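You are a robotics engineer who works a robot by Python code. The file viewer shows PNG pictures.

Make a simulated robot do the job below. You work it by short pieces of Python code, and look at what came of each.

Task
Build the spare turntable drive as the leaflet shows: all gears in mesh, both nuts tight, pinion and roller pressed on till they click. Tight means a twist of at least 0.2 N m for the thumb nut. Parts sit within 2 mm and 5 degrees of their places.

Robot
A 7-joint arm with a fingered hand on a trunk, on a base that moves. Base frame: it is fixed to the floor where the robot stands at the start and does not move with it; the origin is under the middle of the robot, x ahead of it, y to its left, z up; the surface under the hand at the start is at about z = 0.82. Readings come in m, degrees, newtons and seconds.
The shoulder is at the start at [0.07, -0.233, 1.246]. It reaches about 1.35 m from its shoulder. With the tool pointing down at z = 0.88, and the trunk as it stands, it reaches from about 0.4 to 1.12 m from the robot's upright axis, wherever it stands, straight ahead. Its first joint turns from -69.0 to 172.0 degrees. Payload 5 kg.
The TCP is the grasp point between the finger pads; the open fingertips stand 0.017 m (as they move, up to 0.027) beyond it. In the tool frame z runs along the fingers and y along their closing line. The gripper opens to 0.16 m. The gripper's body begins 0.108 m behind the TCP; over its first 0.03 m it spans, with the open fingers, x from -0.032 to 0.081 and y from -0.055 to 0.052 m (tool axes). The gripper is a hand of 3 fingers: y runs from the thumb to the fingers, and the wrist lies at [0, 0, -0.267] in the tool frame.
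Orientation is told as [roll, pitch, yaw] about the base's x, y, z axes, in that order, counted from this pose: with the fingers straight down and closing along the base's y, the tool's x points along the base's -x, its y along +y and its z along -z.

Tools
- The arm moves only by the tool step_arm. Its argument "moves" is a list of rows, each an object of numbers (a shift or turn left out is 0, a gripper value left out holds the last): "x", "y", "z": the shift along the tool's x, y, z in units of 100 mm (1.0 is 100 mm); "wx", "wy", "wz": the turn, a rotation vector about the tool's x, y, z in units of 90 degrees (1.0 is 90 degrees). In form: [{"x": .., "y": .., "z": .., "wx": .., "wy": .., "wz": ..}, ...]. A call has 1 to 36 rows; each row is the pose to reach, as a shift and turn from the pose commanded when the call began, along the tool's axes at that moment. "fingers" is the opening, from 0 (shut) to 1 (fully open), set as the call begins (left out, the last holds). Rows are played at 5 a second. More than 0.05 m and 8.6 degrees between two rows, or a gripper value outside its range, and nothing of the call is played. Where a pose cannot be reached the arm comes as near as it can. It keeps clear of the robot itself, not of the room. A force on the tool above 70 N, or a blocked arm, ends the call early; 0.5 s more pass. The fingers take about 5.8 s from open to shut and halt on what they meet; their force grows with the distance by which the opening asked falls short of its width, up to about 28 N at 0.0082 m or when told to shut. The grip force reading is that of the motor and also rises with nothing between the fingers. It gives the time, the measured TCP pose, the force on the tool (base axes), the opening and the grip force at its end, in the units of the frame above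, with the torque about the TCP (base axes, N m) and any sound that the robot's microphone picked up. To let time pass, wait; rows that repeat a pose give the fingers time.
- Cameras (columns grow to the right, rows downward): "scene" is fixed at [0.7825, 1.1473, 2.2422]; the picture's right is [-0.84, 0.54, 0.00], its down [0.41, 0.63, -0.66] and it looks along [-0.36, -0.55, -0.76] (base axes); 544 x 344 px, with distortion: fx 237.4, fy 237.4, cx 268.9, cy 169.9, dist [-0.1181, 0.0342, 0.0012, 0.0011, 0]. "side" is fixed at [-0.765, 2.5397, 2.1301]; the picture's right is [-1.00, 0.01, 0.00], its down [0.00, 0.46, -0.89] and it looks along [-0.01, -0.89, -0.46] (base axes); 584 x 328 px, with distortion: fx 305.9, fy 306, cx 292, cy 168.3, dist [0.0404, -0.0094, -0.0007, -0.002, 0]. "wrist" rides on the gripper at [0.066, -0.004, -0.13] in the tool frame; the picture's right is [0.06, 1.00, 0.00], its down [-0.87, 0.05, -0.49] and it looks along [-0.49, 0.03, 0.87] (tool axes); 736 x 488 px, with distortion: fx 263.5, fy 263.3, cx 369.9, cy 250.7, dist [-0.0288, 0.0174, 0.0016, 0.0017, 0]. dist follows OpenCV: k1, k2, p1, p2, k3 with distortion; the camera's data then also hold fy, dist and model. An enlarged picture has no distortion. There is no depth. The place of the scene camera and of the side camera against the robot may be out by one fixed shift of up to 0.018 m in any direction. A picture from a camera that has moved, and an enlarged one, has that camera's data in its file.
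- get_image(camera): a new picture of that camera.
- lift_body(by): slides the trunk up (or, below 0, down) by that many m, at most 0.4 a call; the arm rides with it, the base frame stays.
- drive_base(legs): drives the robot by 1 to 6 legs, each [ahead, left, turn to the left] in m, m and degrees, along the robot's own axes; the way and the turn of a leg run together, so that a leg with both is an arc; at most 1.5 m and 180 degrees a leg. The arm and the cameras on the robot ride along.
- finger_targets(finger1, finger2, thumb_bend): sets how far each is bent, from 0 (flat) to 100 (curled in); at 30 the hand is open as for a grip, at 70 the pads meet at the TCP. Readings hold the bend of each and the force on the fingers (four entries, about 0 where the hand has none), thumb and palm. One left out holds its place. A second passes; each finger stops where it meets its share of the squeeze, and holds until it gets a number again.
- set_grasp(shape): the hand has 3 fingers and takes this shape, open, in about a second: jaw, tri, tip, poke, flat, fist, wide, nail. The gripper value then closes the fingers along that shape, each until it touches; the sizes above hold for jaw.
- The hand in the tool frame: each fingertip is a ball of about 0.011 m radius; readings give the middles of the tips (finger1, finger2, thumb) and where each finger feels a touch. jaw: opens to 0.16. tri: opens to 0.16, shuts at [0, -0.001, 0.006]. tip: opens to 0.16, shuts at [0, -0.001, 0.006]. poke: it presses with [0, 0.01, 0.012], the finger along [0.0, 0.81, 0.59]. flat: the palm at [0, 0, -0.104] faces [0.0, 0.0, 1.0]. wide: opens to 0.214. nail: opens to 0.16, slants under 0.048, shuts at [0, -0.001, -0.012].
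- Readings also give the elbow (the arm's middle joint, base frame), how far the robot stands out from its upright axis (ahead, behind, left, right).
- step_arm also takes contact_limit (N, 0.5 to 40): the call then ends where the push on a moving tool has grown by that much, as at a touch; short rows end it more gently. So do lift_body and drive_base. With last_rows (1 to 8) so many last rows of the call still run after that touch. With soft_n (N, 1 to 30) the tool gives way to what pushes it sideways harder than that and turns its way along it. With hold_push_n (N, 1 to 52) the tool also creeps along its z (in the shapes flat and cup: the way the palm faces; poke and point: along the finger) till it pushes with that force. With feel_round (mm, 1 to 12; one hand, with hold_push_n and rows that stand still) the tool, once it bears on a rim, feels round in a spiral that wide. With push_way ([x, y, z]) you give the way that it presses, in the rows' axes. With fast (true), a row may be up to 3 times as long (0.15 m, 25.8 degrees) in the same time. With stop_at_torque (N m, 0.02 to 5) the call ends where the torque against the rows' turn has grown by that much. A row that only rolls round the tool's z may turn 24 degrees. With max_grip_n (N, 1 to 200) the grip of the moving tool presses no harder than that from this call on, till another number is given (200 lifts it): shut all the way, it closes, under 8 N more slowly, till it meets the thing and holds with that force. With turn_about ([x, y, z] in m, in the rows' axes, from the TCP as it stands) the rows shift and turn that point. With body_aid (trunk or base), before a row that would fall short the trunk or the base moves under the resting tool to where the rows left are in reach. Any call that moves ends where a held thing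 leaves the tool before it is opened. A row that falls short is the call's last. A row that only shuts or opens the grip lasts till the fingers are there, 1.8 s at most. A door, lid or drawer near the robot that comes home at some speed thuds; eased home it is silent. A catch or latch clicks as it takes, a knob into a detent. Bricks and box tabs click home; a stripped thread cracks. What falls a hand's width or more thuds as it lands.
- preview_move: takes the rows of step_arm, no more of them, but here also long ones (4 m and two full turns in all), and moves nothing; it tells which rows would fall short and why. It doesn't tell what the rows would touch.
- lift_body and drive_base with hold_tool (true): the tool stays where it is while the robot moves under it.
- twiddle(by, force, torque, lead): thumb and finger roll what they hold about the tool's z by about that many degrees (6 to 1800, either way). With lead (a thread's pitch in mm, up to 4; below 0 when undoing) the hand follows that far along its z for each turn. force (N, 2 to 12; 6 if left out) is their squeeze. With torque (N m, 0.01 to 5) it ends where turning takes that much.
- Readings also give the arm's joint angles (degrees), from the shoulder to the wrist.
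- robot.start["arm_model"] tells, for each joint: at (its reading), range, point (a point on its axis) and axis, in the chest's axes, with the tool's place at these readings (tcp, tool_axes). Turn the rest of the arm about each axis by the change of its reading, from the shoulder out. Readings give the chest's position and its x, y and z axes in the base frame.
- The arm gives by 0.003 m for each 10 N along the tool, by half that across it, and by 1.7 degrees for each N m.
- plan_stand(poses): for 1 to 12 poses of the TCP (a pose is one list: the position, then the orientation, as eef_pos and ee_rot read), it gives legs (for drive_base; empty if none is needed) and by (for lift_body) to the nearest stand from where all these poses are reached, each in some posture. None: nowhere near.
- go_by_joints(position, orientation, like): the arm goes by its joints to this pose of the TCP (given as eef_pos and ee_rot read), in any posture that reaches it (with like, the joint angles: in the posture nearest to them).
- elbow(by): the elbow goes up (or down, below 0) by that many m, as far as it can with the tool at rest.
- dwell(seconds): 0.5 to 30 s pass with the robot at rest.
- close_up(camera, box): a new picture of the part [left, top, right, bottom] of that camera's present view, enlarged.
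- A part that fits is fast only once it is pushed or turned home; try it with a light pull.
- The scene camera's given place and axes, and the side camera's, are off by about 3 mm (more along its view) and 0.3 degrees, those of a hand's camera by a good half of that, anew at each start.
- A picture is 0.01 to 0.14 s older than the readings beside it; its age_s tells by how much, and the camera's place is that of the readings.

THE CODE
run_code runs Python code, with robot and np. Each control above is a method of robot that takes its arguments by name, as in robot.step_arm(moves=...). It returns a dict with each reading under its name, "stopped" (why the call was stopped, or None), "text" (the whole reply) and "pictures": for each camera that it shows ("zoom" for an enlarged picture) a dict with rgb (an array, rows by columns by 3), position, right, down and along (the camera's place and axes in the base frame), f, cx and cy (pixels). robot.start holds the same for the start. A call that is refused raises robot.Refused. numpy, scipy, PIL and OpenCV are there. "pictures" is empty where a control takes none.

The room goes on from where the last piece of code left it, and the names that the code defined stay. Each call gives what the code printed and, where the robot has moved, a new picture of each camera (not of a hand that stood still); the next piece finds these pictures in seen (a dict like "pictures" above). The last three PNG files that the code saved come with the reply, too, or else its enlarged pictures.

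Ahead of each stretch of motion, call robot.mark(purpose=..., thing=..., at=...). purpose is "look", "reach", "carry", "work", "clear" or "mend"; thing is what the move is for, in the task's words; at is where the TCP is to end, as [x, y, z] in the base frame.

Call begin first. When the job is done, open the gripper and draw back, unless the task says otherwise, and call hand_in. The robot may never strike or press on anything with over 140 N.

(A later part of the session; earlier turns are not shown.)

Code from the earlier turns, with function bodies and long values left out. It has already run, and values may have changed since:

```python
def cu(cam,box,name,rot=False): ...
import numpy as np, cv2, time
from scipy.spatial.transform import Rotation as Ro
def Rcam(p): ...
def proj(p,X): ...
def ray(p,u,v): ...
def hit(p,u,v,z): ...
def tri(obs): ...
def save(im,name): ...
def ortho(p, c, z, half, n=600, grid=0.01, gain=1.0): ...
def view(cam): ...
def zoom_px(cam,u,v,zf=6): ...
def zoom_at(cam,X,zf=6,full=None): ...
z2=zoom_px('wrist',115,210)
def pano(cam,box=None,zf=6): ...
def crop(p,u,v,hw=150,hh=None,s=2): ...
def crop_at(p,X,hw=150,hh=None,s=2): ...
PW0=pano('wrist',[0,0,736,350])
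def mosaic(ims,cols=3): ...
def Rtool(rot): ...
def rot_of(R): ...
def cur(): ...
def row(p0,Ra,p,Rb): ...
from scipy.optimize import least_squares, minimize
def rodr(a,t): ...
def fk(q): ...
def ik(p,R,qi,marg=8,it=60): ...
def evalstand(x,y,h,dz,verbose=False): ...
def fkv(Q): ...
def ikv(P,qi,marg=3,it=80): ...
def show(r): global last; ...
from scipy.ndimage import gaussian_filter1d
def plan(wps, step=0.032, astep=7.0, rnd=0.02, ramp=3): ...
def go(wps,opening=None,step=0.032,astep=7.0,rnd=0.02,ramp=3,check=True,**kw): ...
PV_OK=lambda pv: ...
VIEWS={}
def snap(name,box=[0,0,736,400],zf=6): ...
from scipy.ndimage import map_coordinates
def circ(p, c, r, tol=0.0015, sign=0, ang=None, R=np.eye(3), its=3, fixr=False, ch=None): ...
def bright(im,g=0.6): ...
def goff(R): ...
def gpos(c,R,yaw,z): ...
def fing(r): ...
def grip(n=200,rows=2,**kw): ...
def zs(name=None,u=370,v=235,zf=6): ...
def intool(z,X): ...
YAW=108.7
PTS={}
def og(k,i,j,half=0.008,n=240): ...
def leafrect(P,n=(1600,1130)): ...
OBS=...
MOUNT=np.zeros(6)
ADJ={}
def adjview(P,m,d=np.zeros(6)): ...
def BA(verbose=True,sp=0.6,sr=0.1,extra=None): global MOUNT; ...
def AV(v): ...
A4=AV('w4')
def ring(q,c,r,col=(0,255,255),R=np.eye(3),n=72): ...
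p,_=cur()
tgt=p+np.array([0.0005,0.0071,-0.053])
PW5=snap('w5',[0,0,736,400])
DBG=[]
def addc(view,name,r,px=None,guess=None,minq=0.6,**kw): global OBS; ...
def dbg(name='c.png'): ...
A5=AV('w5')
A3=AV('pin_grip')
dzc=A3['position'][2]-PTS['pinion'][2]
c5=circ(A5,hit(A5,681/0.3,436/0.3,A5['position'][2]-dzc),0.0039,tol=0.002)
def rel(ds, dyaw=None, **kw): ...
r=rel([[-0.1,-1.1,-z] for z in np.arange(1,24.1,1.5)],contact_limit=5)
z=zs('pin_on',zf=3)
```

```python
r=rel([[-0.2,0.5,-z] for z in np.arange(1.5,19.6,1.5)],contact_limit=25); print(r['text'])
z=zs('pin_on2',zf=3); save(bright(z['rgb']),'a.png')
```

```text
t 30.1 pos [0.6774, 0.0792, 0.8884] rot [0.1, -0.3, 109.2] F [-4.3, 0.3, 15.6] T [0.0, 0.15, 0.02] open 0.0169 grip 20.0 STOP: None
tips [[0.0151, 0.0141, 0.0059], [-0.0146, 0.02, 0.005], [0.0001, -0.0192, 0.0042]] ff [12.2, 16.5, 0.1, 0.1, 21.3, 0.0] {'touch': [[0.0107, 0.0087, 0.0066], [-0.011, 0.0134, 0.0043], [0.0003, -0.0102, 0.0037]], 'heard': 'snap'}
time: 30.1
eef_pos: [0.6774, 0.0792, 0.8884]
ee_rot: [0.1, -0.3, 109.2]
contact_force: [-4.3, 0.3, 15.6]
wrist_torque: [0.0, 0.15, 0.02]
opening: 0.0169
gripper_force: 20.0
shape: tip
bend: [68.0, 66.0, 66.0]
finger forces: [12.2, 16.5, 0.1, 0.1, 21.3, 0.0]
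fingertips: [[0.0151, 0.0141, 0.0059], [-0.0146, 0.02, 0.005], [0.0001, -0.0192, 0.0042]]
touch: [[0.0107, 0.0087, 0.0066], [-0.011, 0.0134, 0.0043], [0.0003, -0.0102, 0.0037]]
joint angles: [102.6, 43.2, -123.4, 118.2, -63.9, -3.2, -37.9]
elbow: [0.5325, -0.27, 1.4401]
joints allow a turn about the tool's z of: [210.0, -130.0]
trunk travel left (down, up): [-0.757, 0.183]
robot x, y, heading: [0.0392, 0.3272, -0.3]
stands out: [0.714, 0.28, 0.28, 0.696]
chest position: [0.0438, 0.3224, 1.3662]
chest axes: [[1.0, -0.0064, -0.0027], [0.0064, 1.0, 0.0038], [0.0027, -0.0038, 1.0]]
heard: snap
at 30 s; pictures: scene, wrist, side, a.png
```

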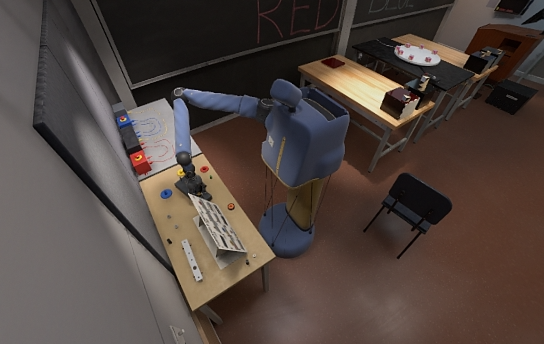

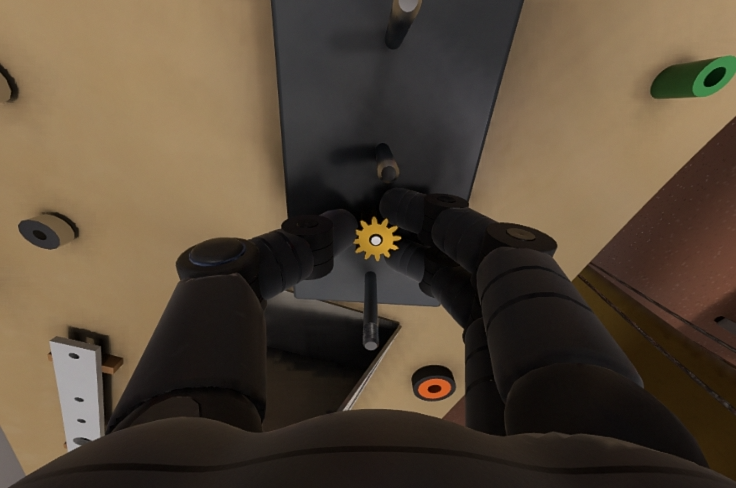

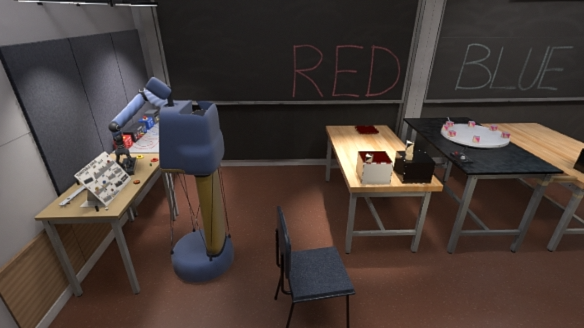

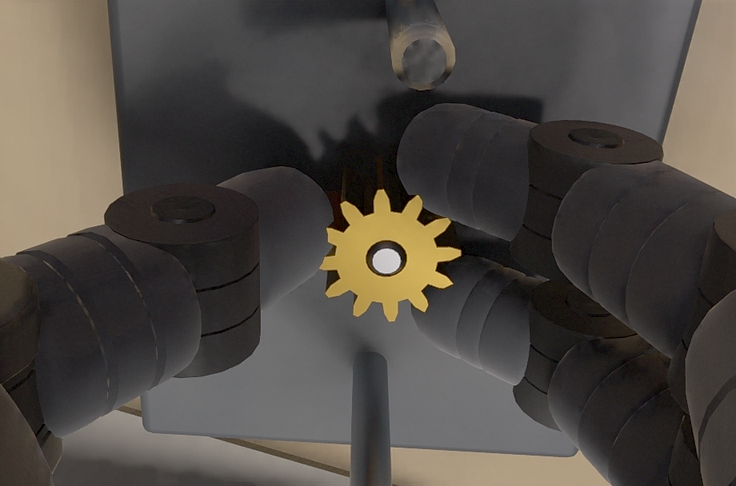

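```python
r=rel([[-0.5,0,3],[-0.7,0,6],[-0.7,0,8.3],[-0.7,0,8.3]])
z=zs('pin_pull',zf=3); save(bright(z['rgb']),'a.png')
PTS['white']=np.array([0.562,0.651,0.830]); PTS['sleeve1']=np.array([0.617,0.665,0.86])
save(mosaic([bright(ortho(AV('w1'),PTS[k],PTS[k][2],0.03,480,0.01)) for k in ('white','sleeve1')],2),'b.png')
```

```text
t 31.0 pos [0.6771, 0.0788, 0.8902] rot [0.1, -0.2, 109.1] F [2.6, -0.6, -2.1] T [0.0, 0.05, 0.02] open 0.0169 grip 20.3 STOP: None
tips [[0.0148, 0.0151, 0.0056], [-0.0146, 0.0202, 0.0062], [0.0001, -0.0192, 0.0042]] ff [10.0, 11.7, 0.0, 0.1, 20.7, 0.0] {'touch': [[0.0098, 0.0086, 0.0059], [-0.0106, 0.0146, 0.0063], [0.0002, -0.0102, 0.0045]]}
at 31 s; pictures: scene, wrist, side, a.png, b.png
```

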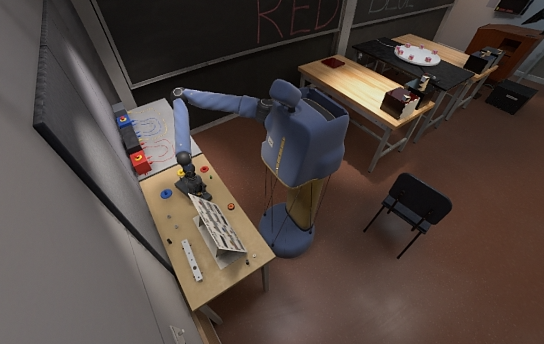

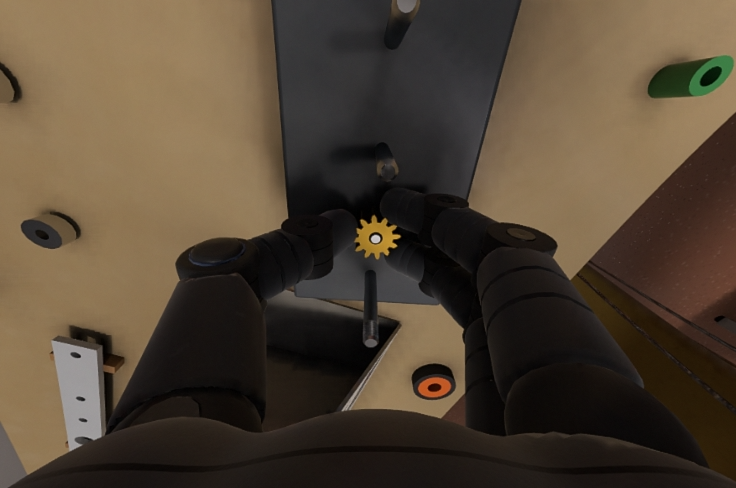

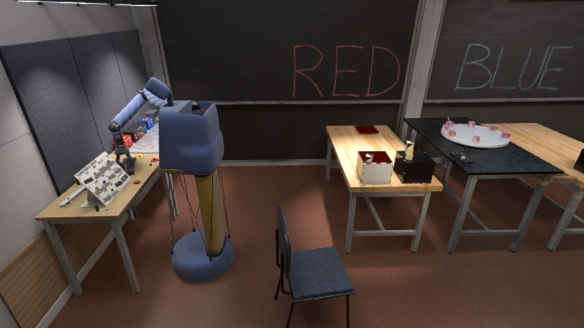

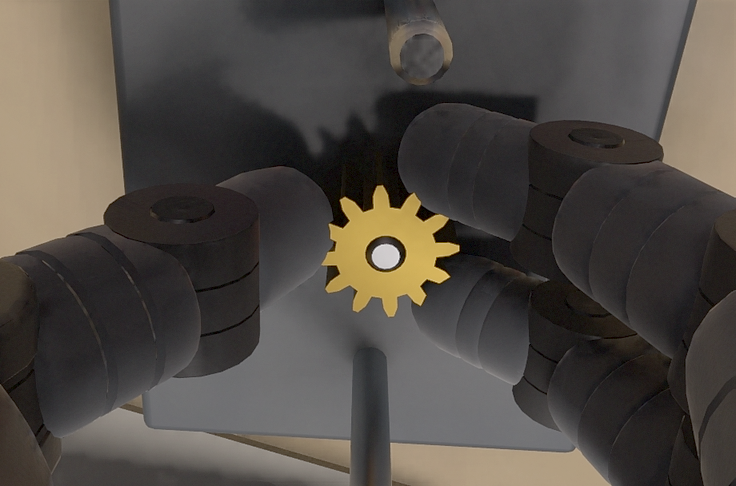

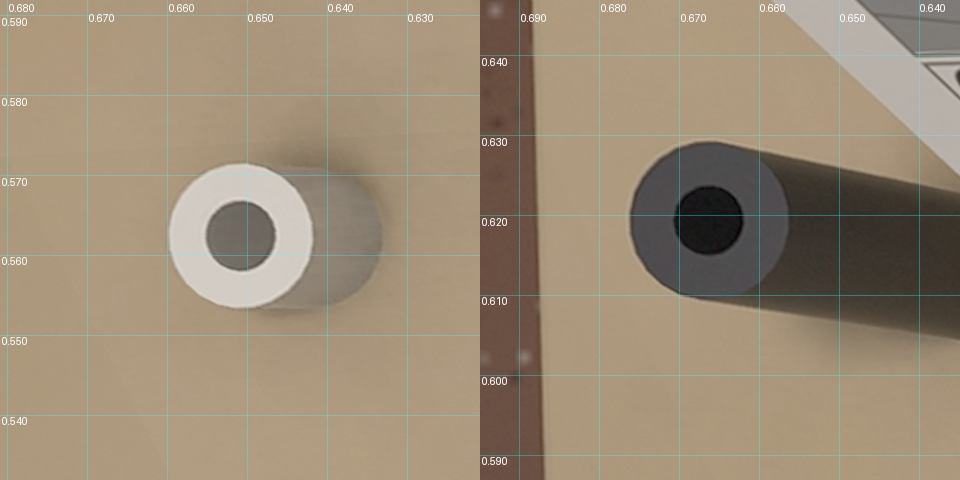

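```python
def go(wps,opening=None,step=0.032,astep=7.0,rnd=0.015,ramp=3,check=True,pre=0,**kw):
    rows,Y=plan(wps,step,astep,rnd,ramp)
    while len(rows)+pre>36:
        step*=1.05; astep=min(8.4,astep*1.05); rows,Y=plan(wps,step,astep,rnd,ramp)
    rows=[{}]*pre+rows
    if check:
        pv=robot.preview_move(moves=rows); 
        if check=='only': print(len(rows),pv['text']); return Y
        if not PV_OK(pv): print(pv['text']); raise RuntimeError('preview')
    if opening is not None: kw['fingers']=float(opening/0.16)
    r=show(robot.step_arm(moves=rows,**kw)); fing(r); return r
def camtool():
    ps=[intool(P,P['position']) for P in VIEWS.values()]; Rm=Ro.from_matrix(np.array([P['Rt'].T@Rcam(P) for P in VIEWS.values()])).mean().as_matrix()
    return np.mean(ps,0)+Rm@MOUNT[:3]/1000, Rm@Ro.from_rotvec(MOUNT[3:],degrees=True).as_matrix()
def TV(v):
    Q=dict(VIEWS[v]); Q['position'],R=camtool(); Q['right'],Q['down'],Q['along']=R.T; return Q
def tcp_of(v):
    A=AV(v); p,R=camtool(); Rt=Rcam(A)@R.T; return A['position']-Rt@p,Rt
def tool_of(v,X):
    p,R=tcp_of(v); return R.T@(np.array(X)-p)
print(camtool())
robot.mark(purpose='clear',thing='pinion',at=[0.677,0.079,0.89])
r=rel([[0.3,0,-0.5]],opening=0.036)
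g=gpos(PTS['green'],0.0075,YAW,0.841)
robot.mark(purpose='reach',thing='green spacer',at=g.tolist())
r=go([([0.677,0.079,0.975],YAW),([g[0]+0.02,g[1]+0.02,0.955],YAW),([g[0],g[1],0.91],YAW),([g[0],g[1],0.875],YAW)])
P=snap('g1',[0,0,736,400]); c=addc('g1','green',0.0044,tol=0.002,its=4); print(tool_of('g1',c))
q=crop_at(TV('g1'),[0,0,0.01],700,400,0.8); q['rgb']=bright(q['rgb'])
for t in P['tips']:
    d=t-q['position']; d/=np.linalg.norm(d); a=np.cross(d,[0,1,0]); a/=np.linalg.norm(a); ring(q,t,0.010,R=np.c_[a,np.cross(d,a),d])
save(q['rgb'],'a.png')
```

```text
(array([ 0.0638, -0.0035, -0.1297]), array([[ 0.0632, -0.8697, -0.4896],
       [ 0.998 ,  0.0554,  0.0303],
       [ 0.0008, -0.4905,  0.8714]]))
t 32.2 pos [0.6766, 0.0791, 0.8894] rot [0.0, -0.2, 109.1] F [0.6, 0.1, 0.6] T [0.01, 0.0, 0.01] open 0.0381 grip 0.1 STOP: None
tips [[0.0146, 0.0288, 0.0065], [-0.0152, 0.0286, 0.0063], [-0.0003, -0.0296, 0.0041]] ff [0.1, 0.0, 0.0, 0.0, 0.0, 0.0] {}
t 35.9 pos [0.535, -0.0614, 0.8754] rot [0.1, 0.0, 108.5] F [-0.5, -0.9, 0.1] T [-0.01, 0.04, 0.01] open 0.0379 grip 0.0 STOP: None
tips [[0.0146, 0.0288, 0.0065], [-0.0152, 0.0286, 0.0063], [-0.0003, -0.0296, 0.0041]] ff [0.1, 0.0, 0.1, 0.0, 0.0, 0.1] {}
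g1 green [ 0.5309 -0.065   0.8422] 8.8 1.0
[0.0005 0.0042 0.0331]
at 36 s; pictures: scene, wrist, side, a.png
```

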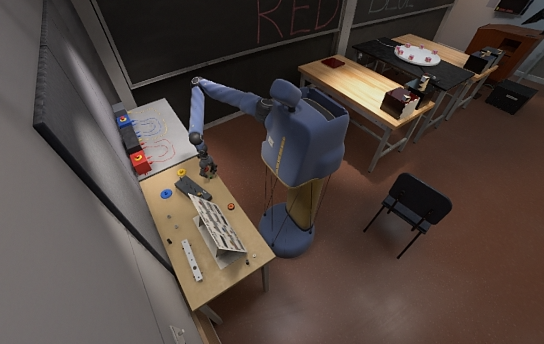

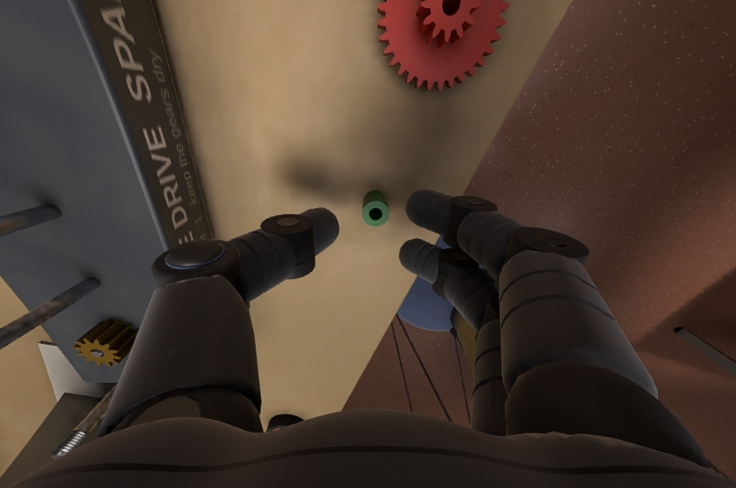

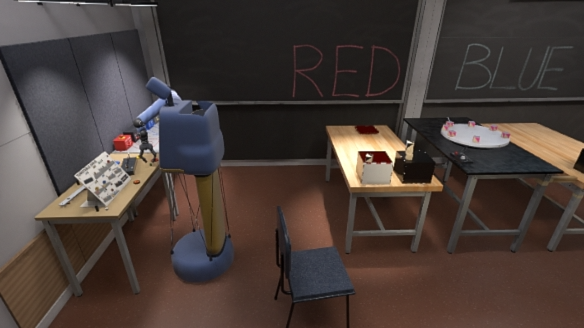

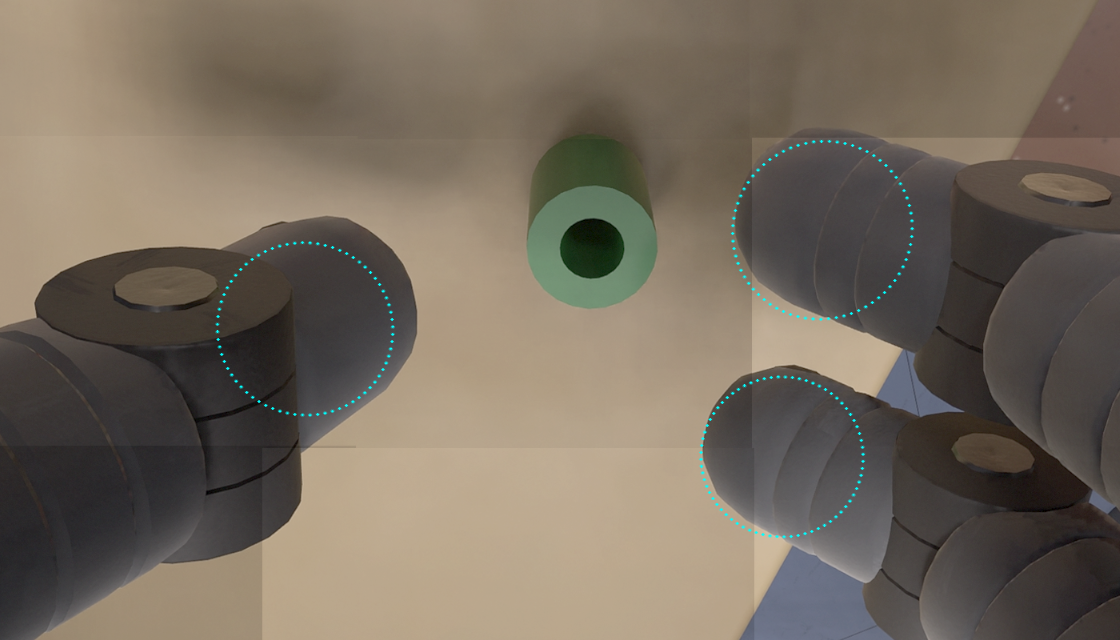

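```python
for v in ('w0','w1','w4','w5'): print(v,circ(AV(v),PTS['green'],0.009,tol=0.0008))
cg=circ(AV('g1'),c,0.009,tol=0.0008); print(cg)
def sized(P,c,r,**kw):
    # place a circle of known radius along its ray
    c,rr,q=circ(P,c,r,**kw); c=P['position']+(c-P['position'])*r/rr
    kw['tol']=0.0006; c,rr,q=circ(P,c,r,**kw); return P['position']+(c-P['position'])*r/rr,q
cs_,q_=sized(AV('g1'),c,0.009); print(cs_,q_,tool_of('g1',cs_), tcp_of('g1')[0],rot_of(tcp_of('g1')[1]))
save(bright(np.rot90(crop(VIEWS['g1'],950,800,500,800,0.6)['rgb'],-1)),'a.png')
save(bright(ortho(AV('g1'),[0.54,-0.17],0.828,0.05,700,0.01)),'b.png')
```

```text
w0 (array([ 0.5306, -0.0624,  0.8422]), np.float64(0.00898756302102526), 0.8916666666666667)
w1 (array([ 0.5305, -0.0624,  0.8422]), np.float64(0.008996557982631957), 0.9083333333333333)
w4 (array([ 0.5306, -0.0624,  0.8422]), np.float64(0.008974719650173992), 0.9333333333333333)
w5 (array([ 0.5306, -0.0624,  0.8422]), np.float64(0.008970216732186434), 0.9416666666666667)
(array([ 0.5309, -0.065 ,  0.8422]), np.float64(0.008933970540536445), 0.9333333333333333)
[ 0.5307 -0.0646  0.841 ] 0.9333333333333333 [-0.      0.0043  0.0343] [ 0.5348 -0.0632  0.8752] [  0.1435   0.057  108.5141]
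at 36 s; pictures: a.png, b.png
```

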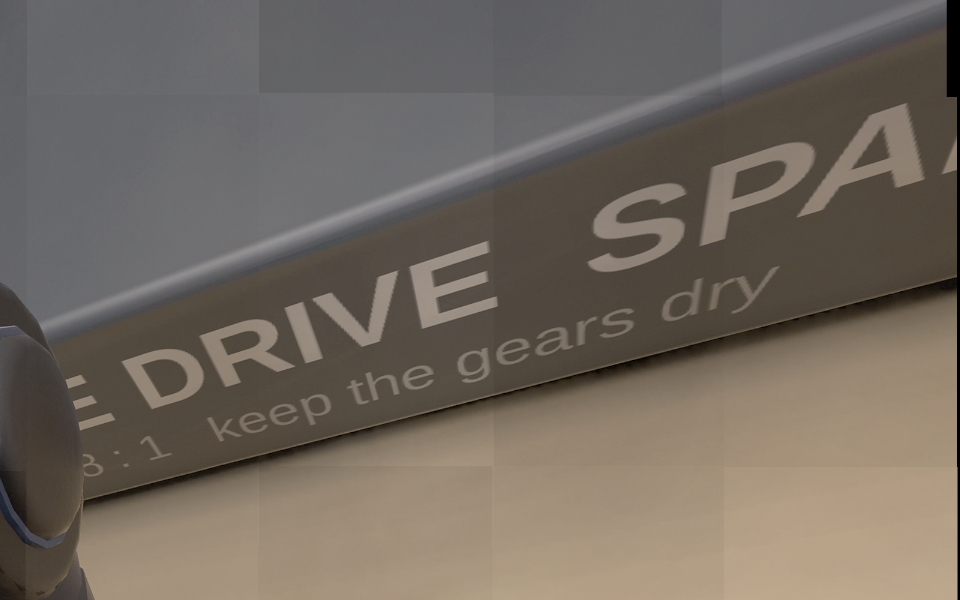

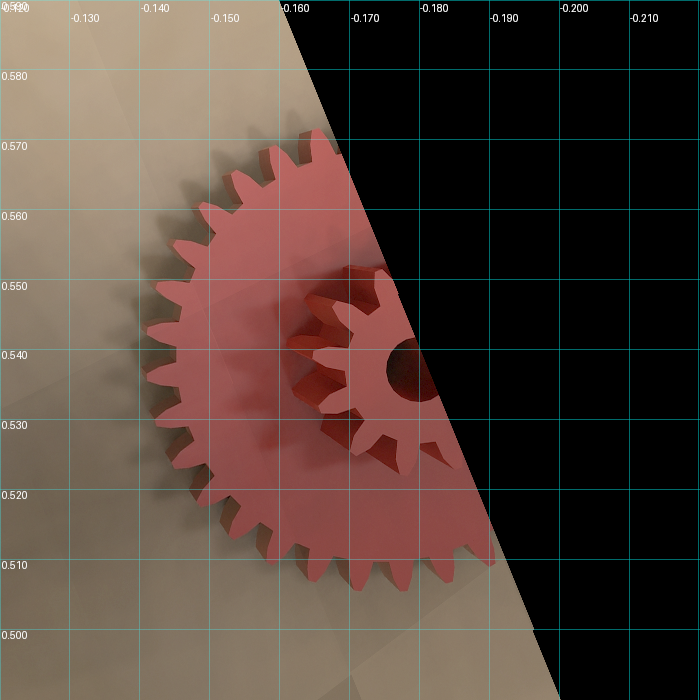

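```python
p,_=cur()
r=go([(p+[0,0,-0.0345],None)],step=0.015,check=False)
r=grip(9,3)
z=zs('g_grip'); save(bright(z['rgb']),'a.png')
A=AV('g_grip'); c_,q_=sized(A,[0.5307,-0.063,0.8415],0.009,tol=0.003,its=5); print(c_,q_,tool_of('g_grip',c_))
```

```text
t 37.5 pos [0.5349, -0.0617, 0.8399] rot [0.2, 0.0, 108.5] F [0.6, -0.1, 0.0] T [0.0, 0.0, 0.01] open 0.0379 grip 0.1 STOP: None
tips [[0.0146, 0.0288, 0.0065], [-0.0152, 0.0286, 0.0063], [-0.0003, -0.0296, 0.0041]] ff [0.0, 0.1, 0.0, 0.0, 0.0, 0.1] {}
t 40.3 pos [0.535, -0.0616, 0.84] rot [0.1, 0.0, 108.5] F [0.3, 0.3, -0.3] T [0.03, -0.01, 0.02] open 0.0037 grip 8.6 STOP: None
tips [[0.0145, 0.0066, 0.0062], [-0.0153, 0.0113, 0.0055], [-0.0002, -0.0146, 0.0052]] ff [5.3, 5.2, 0.1, 0.0, 7.5, 0.0] {'mean force': [0.09, -0.02, 0.14], 'touch': [[0.0074, 0.0037, 0.0046], [-0.0082, 0.0083, 0.0063], [-0.0011, -0.0057, 0.0048]]}
[ 0.5307 -0.063   0.8417] 0.9666666666666667 [-0.0006  0.004  -0.0007]
at 40 s; pictures: scene, wrist, side, a.png
```

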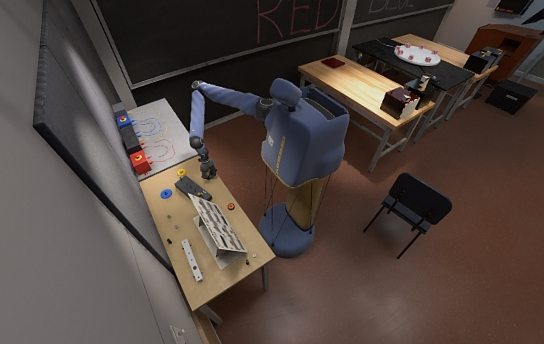

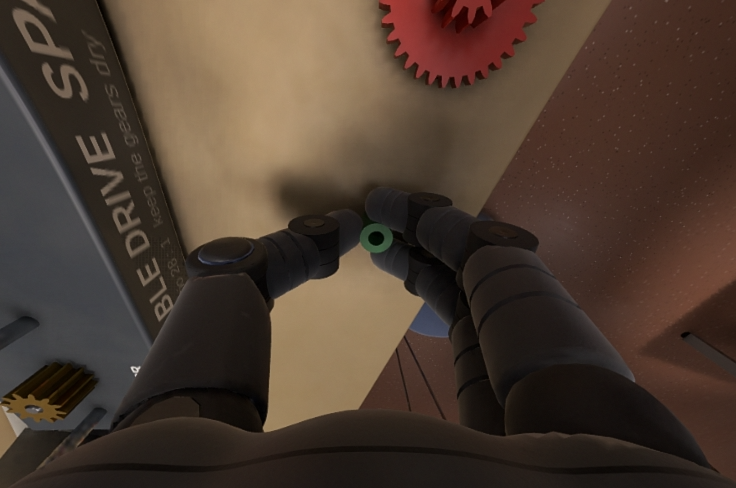

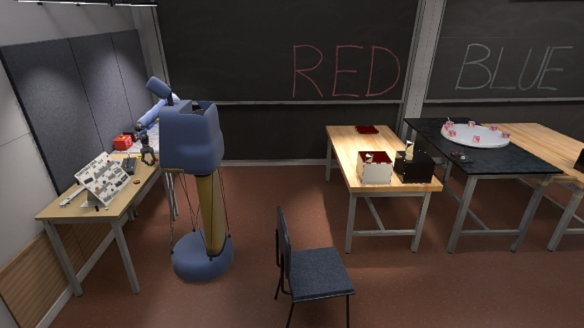

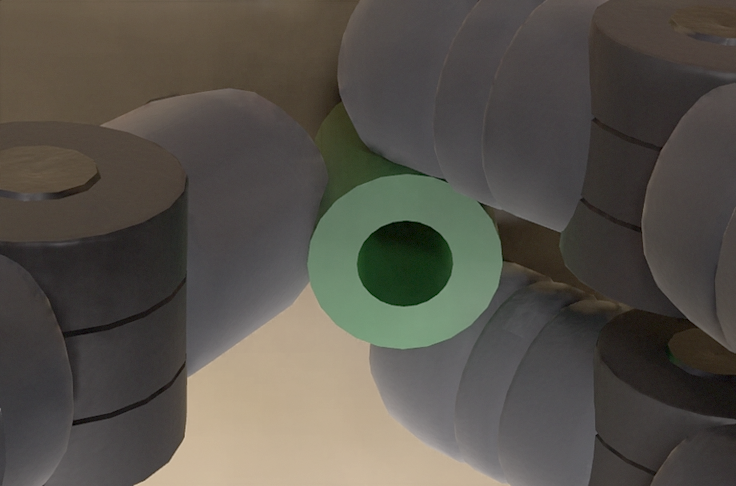

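```python
U=PTS['s2']-PTS['postA']; U[2]=0; U/=np.linalg.norm(U); N=np.array([-U[1],U[0],0]); print(U,np.degrees(np.arctan2(U[1],U[0]))+180)
A0=AV('w0')
for k,(u,v) in dict(s3=(345,274),postB=(89,352)).items():
    uu=proj(PW0,z2['position']+ray(z2,u,v)); d=ray(A0,*uu); PTS[k]=A0['position']+d*((PTS['s2']-A0['position'])@N)/(d@N); print(k,PTS[k],(PTS[k]-PTS['postA'])@U)
YAW=108.3
def over(X,held,z,yaw=YAW):
    p=np.array(X,float)-Rtool([0,0,yaw])@np.array(held); p[2]=z; return p
held=np.array([-0.0006,0.004,-0.0007]); t=over(PTS['s3'],held,0.985)
robot.mark(purpose='carry',thing='green spacer',at=[t[0],t[1],0.892])
p,_=cur()
r=go([(p+[0,0,0.07],None),([0.62,-0.058,0.985],None),(t,YAW)])
P=snap('g2',[0,0,736,400])
def ov(P,name='a.png'): save(bright(cv2.resize(P['rgb'],None,fx=0.3,fy=0.3,interpolation=cv2.INTER_AREA)),name)
ov(P)
```

```text
[ 0.3138 -0.9495  0.    ] 108.29115974539017
s3 [ 0.7186 -0.0587  0.9173] 0.18585484776879202
postB [ 0.7387 -0.1193  0.9286] 0.24976414992759854
t 43.6 pos [0.7202, -0.0574, 0.9862] rot [-0.1, -0.1, 108.6] F [-0.6, -0.3, -0.1] T [0.03, 0.01, -0.01] open 0.0035 grip 9.3 STOP: None
tips [[0.0145, 0.0066, 0.0062], [-0.0153, 0.0113, 0.0055], [-0.0002, -0.0146, 0.0052]] ff [7.6, 6.2, 0.1, 0.0, 7.4, 0.0] {'touch': [[0.0085, 0.0038, 0.0064], [-0.0082, 0.0075, 0.006], [-0.0013, -0.0064, 0.0048]]}
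at 44 s; pictures: scene, wrist, side, a.png
```

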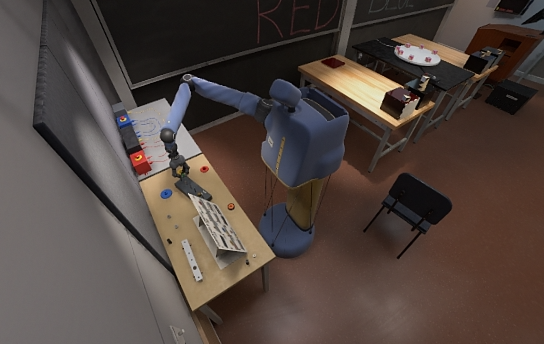

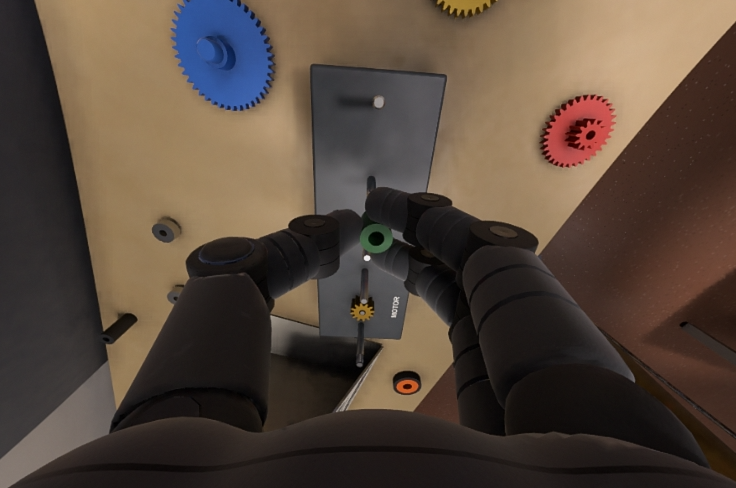

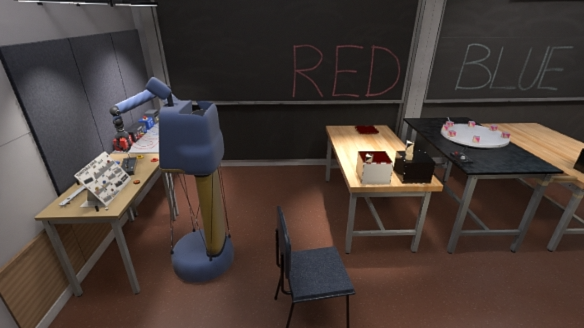

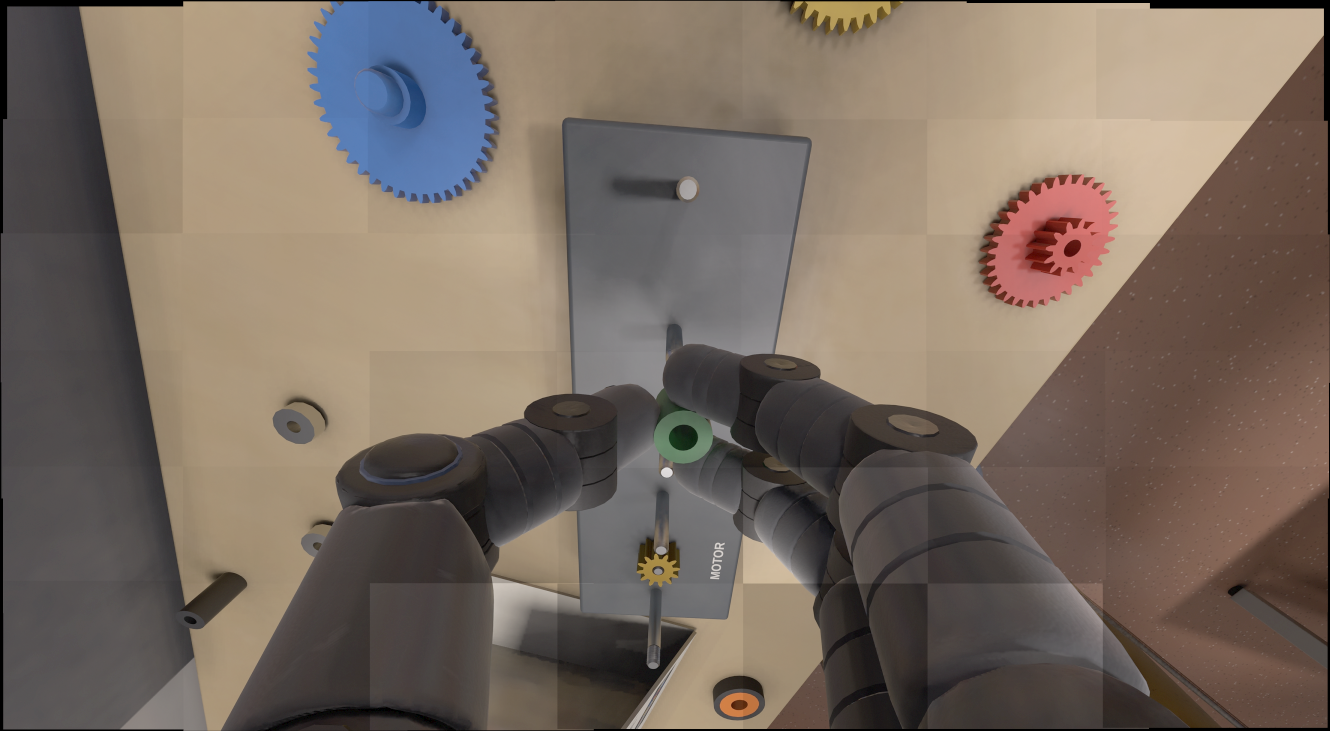

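```python
addc('g2','postB',.003,px=(688,189),tol=0.0005); addc('g2','s2',.0028,px=(667,472),tol=0.0006); addc('g2','s1',.0028,px=(661,550),tol=0.0006,fixr=True,minq=0.45)
addc('g2','postA',.003,px=(653,664),tol=0.0006,fixr=True,minq=0.45); addc('g2','motor',.0026,px=(658,571),tol=0.0006,fixr=True,minq=.45)
addc('g2','roller',0.019,tol=0.003,ch=[-1,0,1]); addc('g2','nut1',0.0043,px=(294,426),tol=0.001)
for v in ('w0','w1'):
    addc(v,'postB',.003,tol=0.0005,fixr=True,minq=0.35); addc(v,'s3',.0028,tol=0.0005,fixr=True,minq=0.35)
PTS['red']=hit(AV('g2'),1072/.3,248/.3,0.842); addc('g2','red',0.0044,tol=0.001); addc('w0','red',0.0044,tol=0.003,its=5); addc('w1','red',0.0044,tol=0.003,its=5)
PTS['sleeve2'],e=tri([(AV('g2'),191/.3,620/.3),(AV('w4'),53/.3,484/.3)]); print(PTS['sleeve2'],e)
addc('g2','sleeve2',0.0044,px=(191,620),tol=0.001); addc('w4','sleeve2',0.0044,px=(53,484),tol=0.001)
BA(sp=0.9); dbg()
A=AV('g2'); q=crop_at(A,[*PTS['s3'][:2],0.88],100,100,3); q['rgb']=bright(q['rgb'],0.5); ring(q,[*PTS['s3'][:2],0.8685],0.004,n=24)
A=AV('w1'); q2=crop_at(A,[*PTS['s3'][:2],0.89],150,100,3); q2['rgb']=bright(q2['rgb'],0.5); ring(q2,[*PTS['s3'][:2],0.8685],0.004,n=24);ring(q2,PTS['s3'],0.0028,n=24)
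save(np.hstack([q['rgb'],q2['rgb']]),'a.png')
for k in ('postA','motor','s1','s2','s3','postB'): print(k,(PTS[k]-PTS['postA'])@np.c_[U,N]*1000)
A=AV('g2'); p_,R_=tcp_of('g2'); c_,q_=sized(A,p_+R_@held,0.009,tol=0.002,its=5); print(c_,q_,tool_of('g2',c_),PTS['s3']-c_)
save(mosaic([bright(crop_at(TV(v),[0,0.004,0.008],200,200,1.4)['rgb']) for v in ('g_grip','g2')],2),'b.png')
```

```text
g2 postB [ 0.7382 -0.1203  0.9286] 5.96 1.0
g2 s2 [ 0.7008 -0.0073  0.9203] 5.61 1.0
g2 s1 [0.6855 0.039  0.9201] 5.6 1.0
g2 postA [0.6594 0.1177 0.9281] 6.0 0.93
g2 motor [0.6715 0.0813 0.8881] 5.2 1.0
g2 roller [0.5184 0.2602 0.8321] 37.98 0.8
g2 nut1 [0.9232 0.1017 0.8342] 8.64 0.99
w0 postB [ 0.7386 -0.1194  0.9286] 6.0 0.72
w0 s3 [ 0.7187 -0.0587  0.9173] 5.6 0.65
w1 postB [ 0.7387 -0.1194  0.9286] 6.0 0.68
w1 s3 [ 0.7187 -0.0586  0.9173] 5.6 0.55
g2 red [ 0.5369 -0.1735  0.842 ] 8.47 1.0
w0 red [ 0.5389 -0.1751  0.842 ] 8.42 0.98
w1 red [ 0.5389 -0.1751  0.842 ] 8.41 0.99
[0.9757 0.2853 0.8621] [np.float64(0.02), np.float64(0.02)]
g2 sleeve2 [0.9764 0.2857 0.8621] 8.72 0.93
w4 sleeve2 [0.976  0.2856 0.8621] 8.75 0.98
cost 13.119309850180564 798 mount [ 0.4038  0.709   1.0112  0.0658  0.0114 -0.0564] [0.8003 1.2337 2.0718 0.0778 0.0772 0.1193]
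g1 [-0.35  1.17  0.47  0.05  0.02 -0.  ]
g2 [ 0.73 -0.04 -0.12 -0.05  0.01 -0.03]
w0 [ 0.16  1.24  0.2   0.02  0.03 -0.02]
w1 [ 0.4  -0.85 -0.52  0.02 -0.02 -0.  ]
w2 [-0.52  0.93  0.03  0.06 -0.03  0.01]
w3 [-0.07 -0.12 -0.27 -0.09  0.    0.03]
w4 [ 0.17 -0.98 -0.29 -0.01 -0.09 -0.03]
w5 [-0.37 -0.21  0.51 -0.    0.05  0.04]
green [530.7 -63.6 841.7] [1.  1.  2.3]
h1 [894.3 345.4 838.2] [1.3 2.1 2.6]
h2 [897.7 428.5 837.9] [1.4 2.8 2.7]
motor [672.5  81.  887.8] [0.7 0.7 2.2]
nut1 [924.3 101.3 833.9] [0.9 0.8 2.3]
nut2 [904.9 202.9 833.8] [1.2 1.2 2.5]
pinion [529.2 440.7 835.6] [0.9 0.9 2.3]
postA [660.5 117.2 927.9] [0.6 0.6 2.2]
postB [ 739.3 -120.7  927.9] [0.9 1.  2.3]
red [ 539.2 -173.8  843.8] [1.2 1.2 2.3]
roller [519.4 259.8 831.7] [0.8 0.8 2.3]
s1 [686.5  38.6 919.8] [0.7 0.7 2.2]
s2 [701.9  -7.7 920. ] [0.8 0.8 2.3]
s3 [717.2 -55.4 921. ] [ 6.3 13.8 13.6]
sleeve2 [978.9 287.9 860. ] [1.1 1.3 2.4]
postA [0. 0.]
motor [38.1317  0.0589]
s1 [82.7821  0.0686]
s2 [131.5642   0.1327]
s3 [181.7414  -0.2627]
postB [250.6499   0.2089]
[ 0.7162 -0.0588  0.9873] 0.9083333333333333 [-0.0005  0.0039 -0.0006] [ 0.0011  0.0034 -0.0663]
at 44 s; pictures: c.png, a.png, b.png
```

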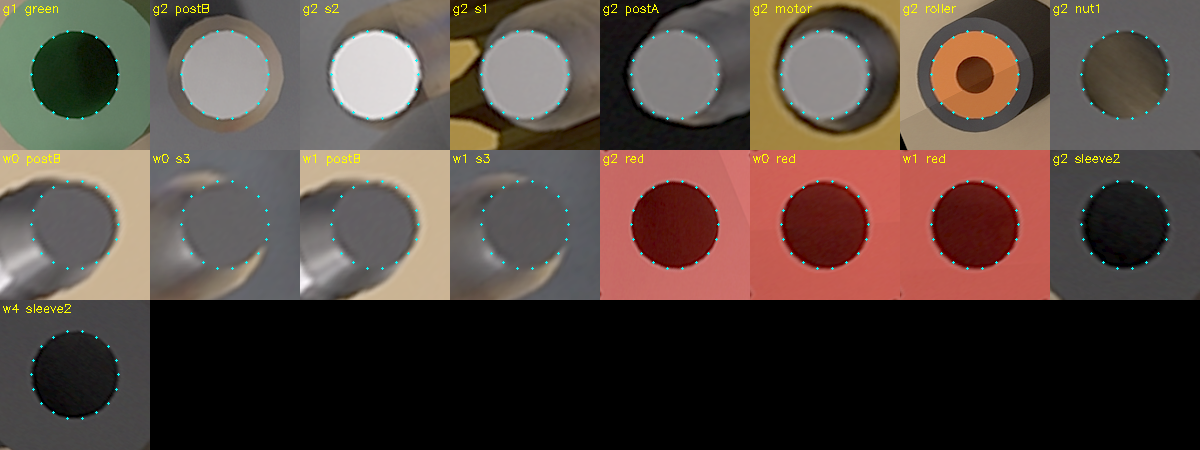

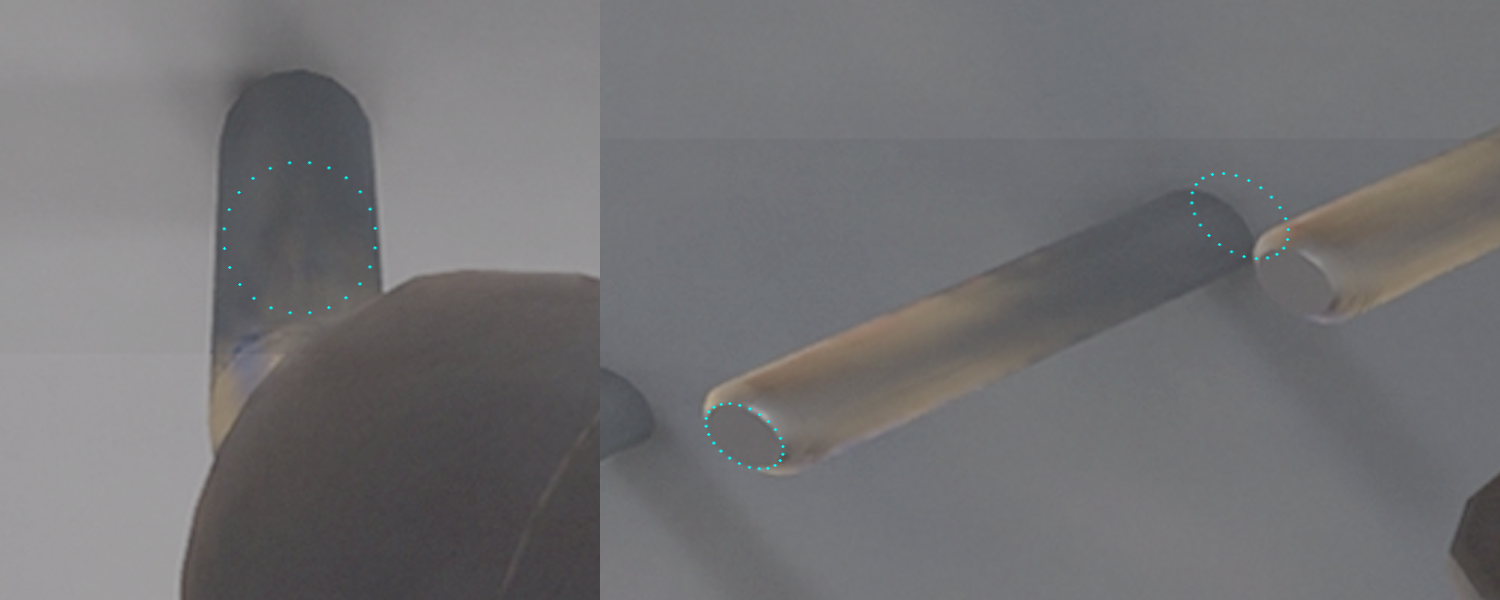

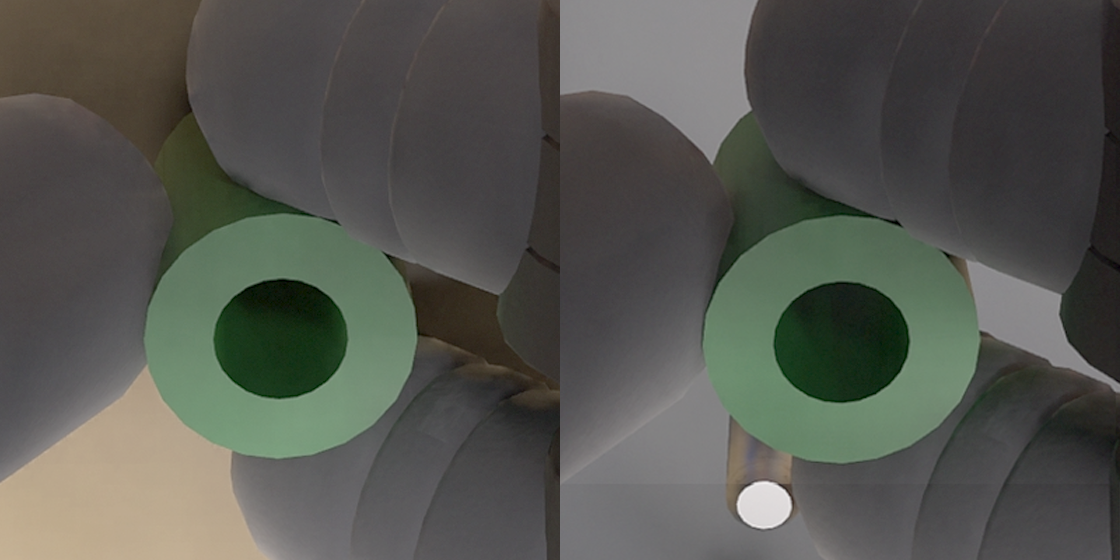

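```python
OBS=[o for o in OBS if o[1]!='s3']
def axis_update():
    global U,N,ZB
    U=PTS['postB']-PTS['postA']; U[2]=0; U/=np.linalg.norm(U); N=np.array([-U[1],U[0],0]); ZB=PTS['postA'][2]-0.060
    PTS['s3']=PTS['s2']+U*0.0547-[0,0,0.004]
axis_update(); print(PTS['s3'], circ(AV('g2'),[*PTS['s3'][:2],ZB],0.004,tol=0.0006,ang=np.arange(-150,10,4),fixr=True))
def edgepts(p,c,r,R,tol=0.0005,ang=None,ch=None):
    c=np.array(c,float); A=np.radians(np.arange(0,360,1.5) if ang is None else np.array(ang))
    uv0=proj(p,c); m=int(np.abs(proj(p,c+np.array([[1,1,0],[1,-1,0],[-1,1,0],[-1,-1,0]])@R.T*(r+3*tol))-uv0).max())+8
    q=crop(p,round(uv0[0]),round(uv0[1]),m,m,1); im=cv2.GaussianBlur(q['rgb'].astype(np.float32),(0,0),0.8)
    rr=np.linspace(r-tol,r+tol,81); D=np.c_[np.cos(A),np.sin(A),0*A]@R.T
    X=c+D[:,None]*rr[None,:,None]; uv=proj(q,X.reshape(-1,3))
    v=np.stack([map_coordinates(im[:,:,k],[uv[:,1],uv[:,0]],order=3).reshape(len(A),-1) for k in range(3)],-1)
    g=gaussian_filter1d(v,3,axis=1,order=1,mode='nearest'); g=np.linalg.norm(g,axis=2) if ch is None else g@np.array(ch,float)
    k=g[:,3:-3].argmax(1)+3
    return X[np.arange(len(A)),k]
def tiltR(t): return Ro.from_rotvec([t[0],t[1],0],degrees=True).as_matrix()
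def pose5(p,c,radii,angs=None,tol=0.0006,zfix=None,dzs=None,t0=(0,0)):
    # first radius known; others free. returns centre, up-normal
    c=np.array(c,float); t=np.array(t0,float); rs=np.array(radii,float); o=p['position']; angs=angs or [None]*len(rs); dzs=dzs or [0]*len(rs)
    for it in range(3):
        R=tiltR(t); E=[edgepts(p,c+R[:,2]*dz,r,R,tol if it==0 else 0.0004,a)-o for r,a,dz in zip(rs,angs,dzs)]
        def res(x):
            n=tiltR(x[3:5])[:,2]; out=[]
            for e,r,dz in zip(E,x[5:],dzs):
                cc=x[:3]/1000+n*dz; X=o+e*(((cc-o)@n)/(e@n))[:,None]; out.append(np.linalg.norm(X-cc,axis=1)*1000-r)
            e=np.concatenate(out)/0.05; e=np.sign(e)*np.sqrt(np.log1p(e*e))
            return np.r_[e,(x[5]-radii[0]*1000)*1e3 if zfix is None else (x[2]-zfix*1000)*1e2]
        f=least_squares(res,np.r_[c*1000,t,rs*1000]); c=f.x[:3]/1000; t=f.x[3:5]; rs=f.x[5:]/1000
    print('pose5',c,'tilt',t.round(2),'d',(rs*2000).round(2),'in',np.mean(np.abs(f.fun)<1.2).round(2))
    return c,tiltR(t)[:,2]
pose5(AV('g_grip'),tcp_of('g_grip')[0]+tcp_of('g_grip')[1]@held,[0.00897,0.0044])
cc,nn=pose5(AV('g2'),c_,[0.00897,0.0044]); bot=cc-nn*0.024; print(tool_of('g2',cc),tool_of('g2',bot),PTS['s3']-bot)
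```

```text
[ 0.7191 -0.0596  0.916 ] (array([ 0.7192, -0.0597,  0.8679]), 0.004, 0.9)
pose5 [ 0.5312 -0.0635  0.8424] tilt [ 0.28 -0.63] d [17.94  8.85] in 0.98
pose5 [ 0.7163 -0.0592  0.988 ] tilt [ 0.31 -1.24] d [17.94  8.84] in 0.95
[-0.0001  0.0039 -0.0014] [-0.      0.0034  0.0226] [ 0.0022 -0.0005 -0.0481]
at 44 s; pictures: none, as the robot has not moved
```

```python
RAD=dict(postA=.003,motor=.0026,s1=.0028,s2=.0028,s3=.0028,postB=.003)
def localize(v,names,minq=0.6,rad=None):
    P=VIEWS[v]; ADJ.setdefault(v,np.zeros(6)); rad={**RAD,**(rad or {})}
    for rnd_ in range(2):
        A=AV(v); ob=[]
        for k in names:
            best=None
            offs=[(0,0)] if rnd_ else [(a,b) for a in (-1.6,-.8,0,.8,1.6) for b in (-1.6,-.8,0,.8,1.6)]
            for a,b in offs:
                c,rr,q=circ(A,PTS[k]+np.array([a,b,0])/1000,rad[k],tol=0.0006,fixr=True,its=2)
                if best is None or q>best[1]: best=(c,q)
            if best[1]>minq: ob.append((k,proj(A,best[0])))
            if rnd_: print('  ',k,((best[0]-PTS[k])*1000).round(2)[:2],round(best[1],2),end='')
        def res(d):
            Q=adjview(P,MOUNT,d); e=np.concatenate([proj(Q,PTS[k])-uv for k,uv in ob])/0.8
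            return np.r_[d/np.array([.9,.9,.9,.07,.07,.07]),e]
        ADJ[v]=least_squares(res,ADJ[v]).x
    print('\n adj',ADJ[v].round(2),'tcp',tcp_of(v)[0],rot_of(tcp_of(v)[1]).round(2))
    return AV(v)
STRIP=[308,20,431,400]
def heldW(v,h): p,R=tcp_of(v); return p+R@np.array(h)
p,_=cur()
r=go([(p+[0.0024,-0.0006,-0.0445],None)],step=0.016,check=False)
P=snap('g3',STRIP); A=localize('g3',['postB','s2','s1','motor'])
cc,nn=pose5(A,heldW('g3',held),[0.00897,0.0044]); bot=cc-nn*0.024; print(tool_of('g3',cc),PTS['s3']-cc,PTS['s3']-bot)
save(bright(cv2.resize(P['rgb'],None,fx=0.4,fy=0.4,interpolation=cv2.INTER_AREA)),'a.png')
```

```text
t 45.5 pos [0.7239, -0.0564, 0.9412] rot [-0.1, -0.1, 108.6] F [-0.4, 0.2, -0.1] T [-0.01, -0.02, 0.01] open 0.0035 grip 8.9 STOP: None
tips [[0.0145, 0.0066, 0.0062], [-0.0153, 0.0113, 0.0055], [-0.0002, -0.0146, 0.0052]] ff [7.5, 6.2, 0.0, 0.0, 7.4, 0.0] {'touch': [[0.0084, 0.0044, 0.0056], [-0.0081, 0.0076, 0.0062], [-0.0017, -0.0066, 0.0044]]}
   postB [ 0. -0.] 1.0   s2 [ 0.01 -0.01] 1.0   s1 [0.   0.02] 1.0   motor [-0.02 -0.02] 0.99
 adj [-0.29  0.55 -0.02  0.01 -0.   -0.01] tcp [ 0.7237 -0.0573  0.9425] [ -0.03  -0.03 108.56]
pose5 [ 0.7199 -0.0586  0.944 ] tilt [ 0.23 -1.23] d [17.94  8.84] in 0.96
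[ 0.      0.0039 -0.0015] [-0.0009 -0.001  -0.0281] [-0.0014 -0.0011 -0.0041]
at 46 s; pictures: scene, wrist, side, a.png
```

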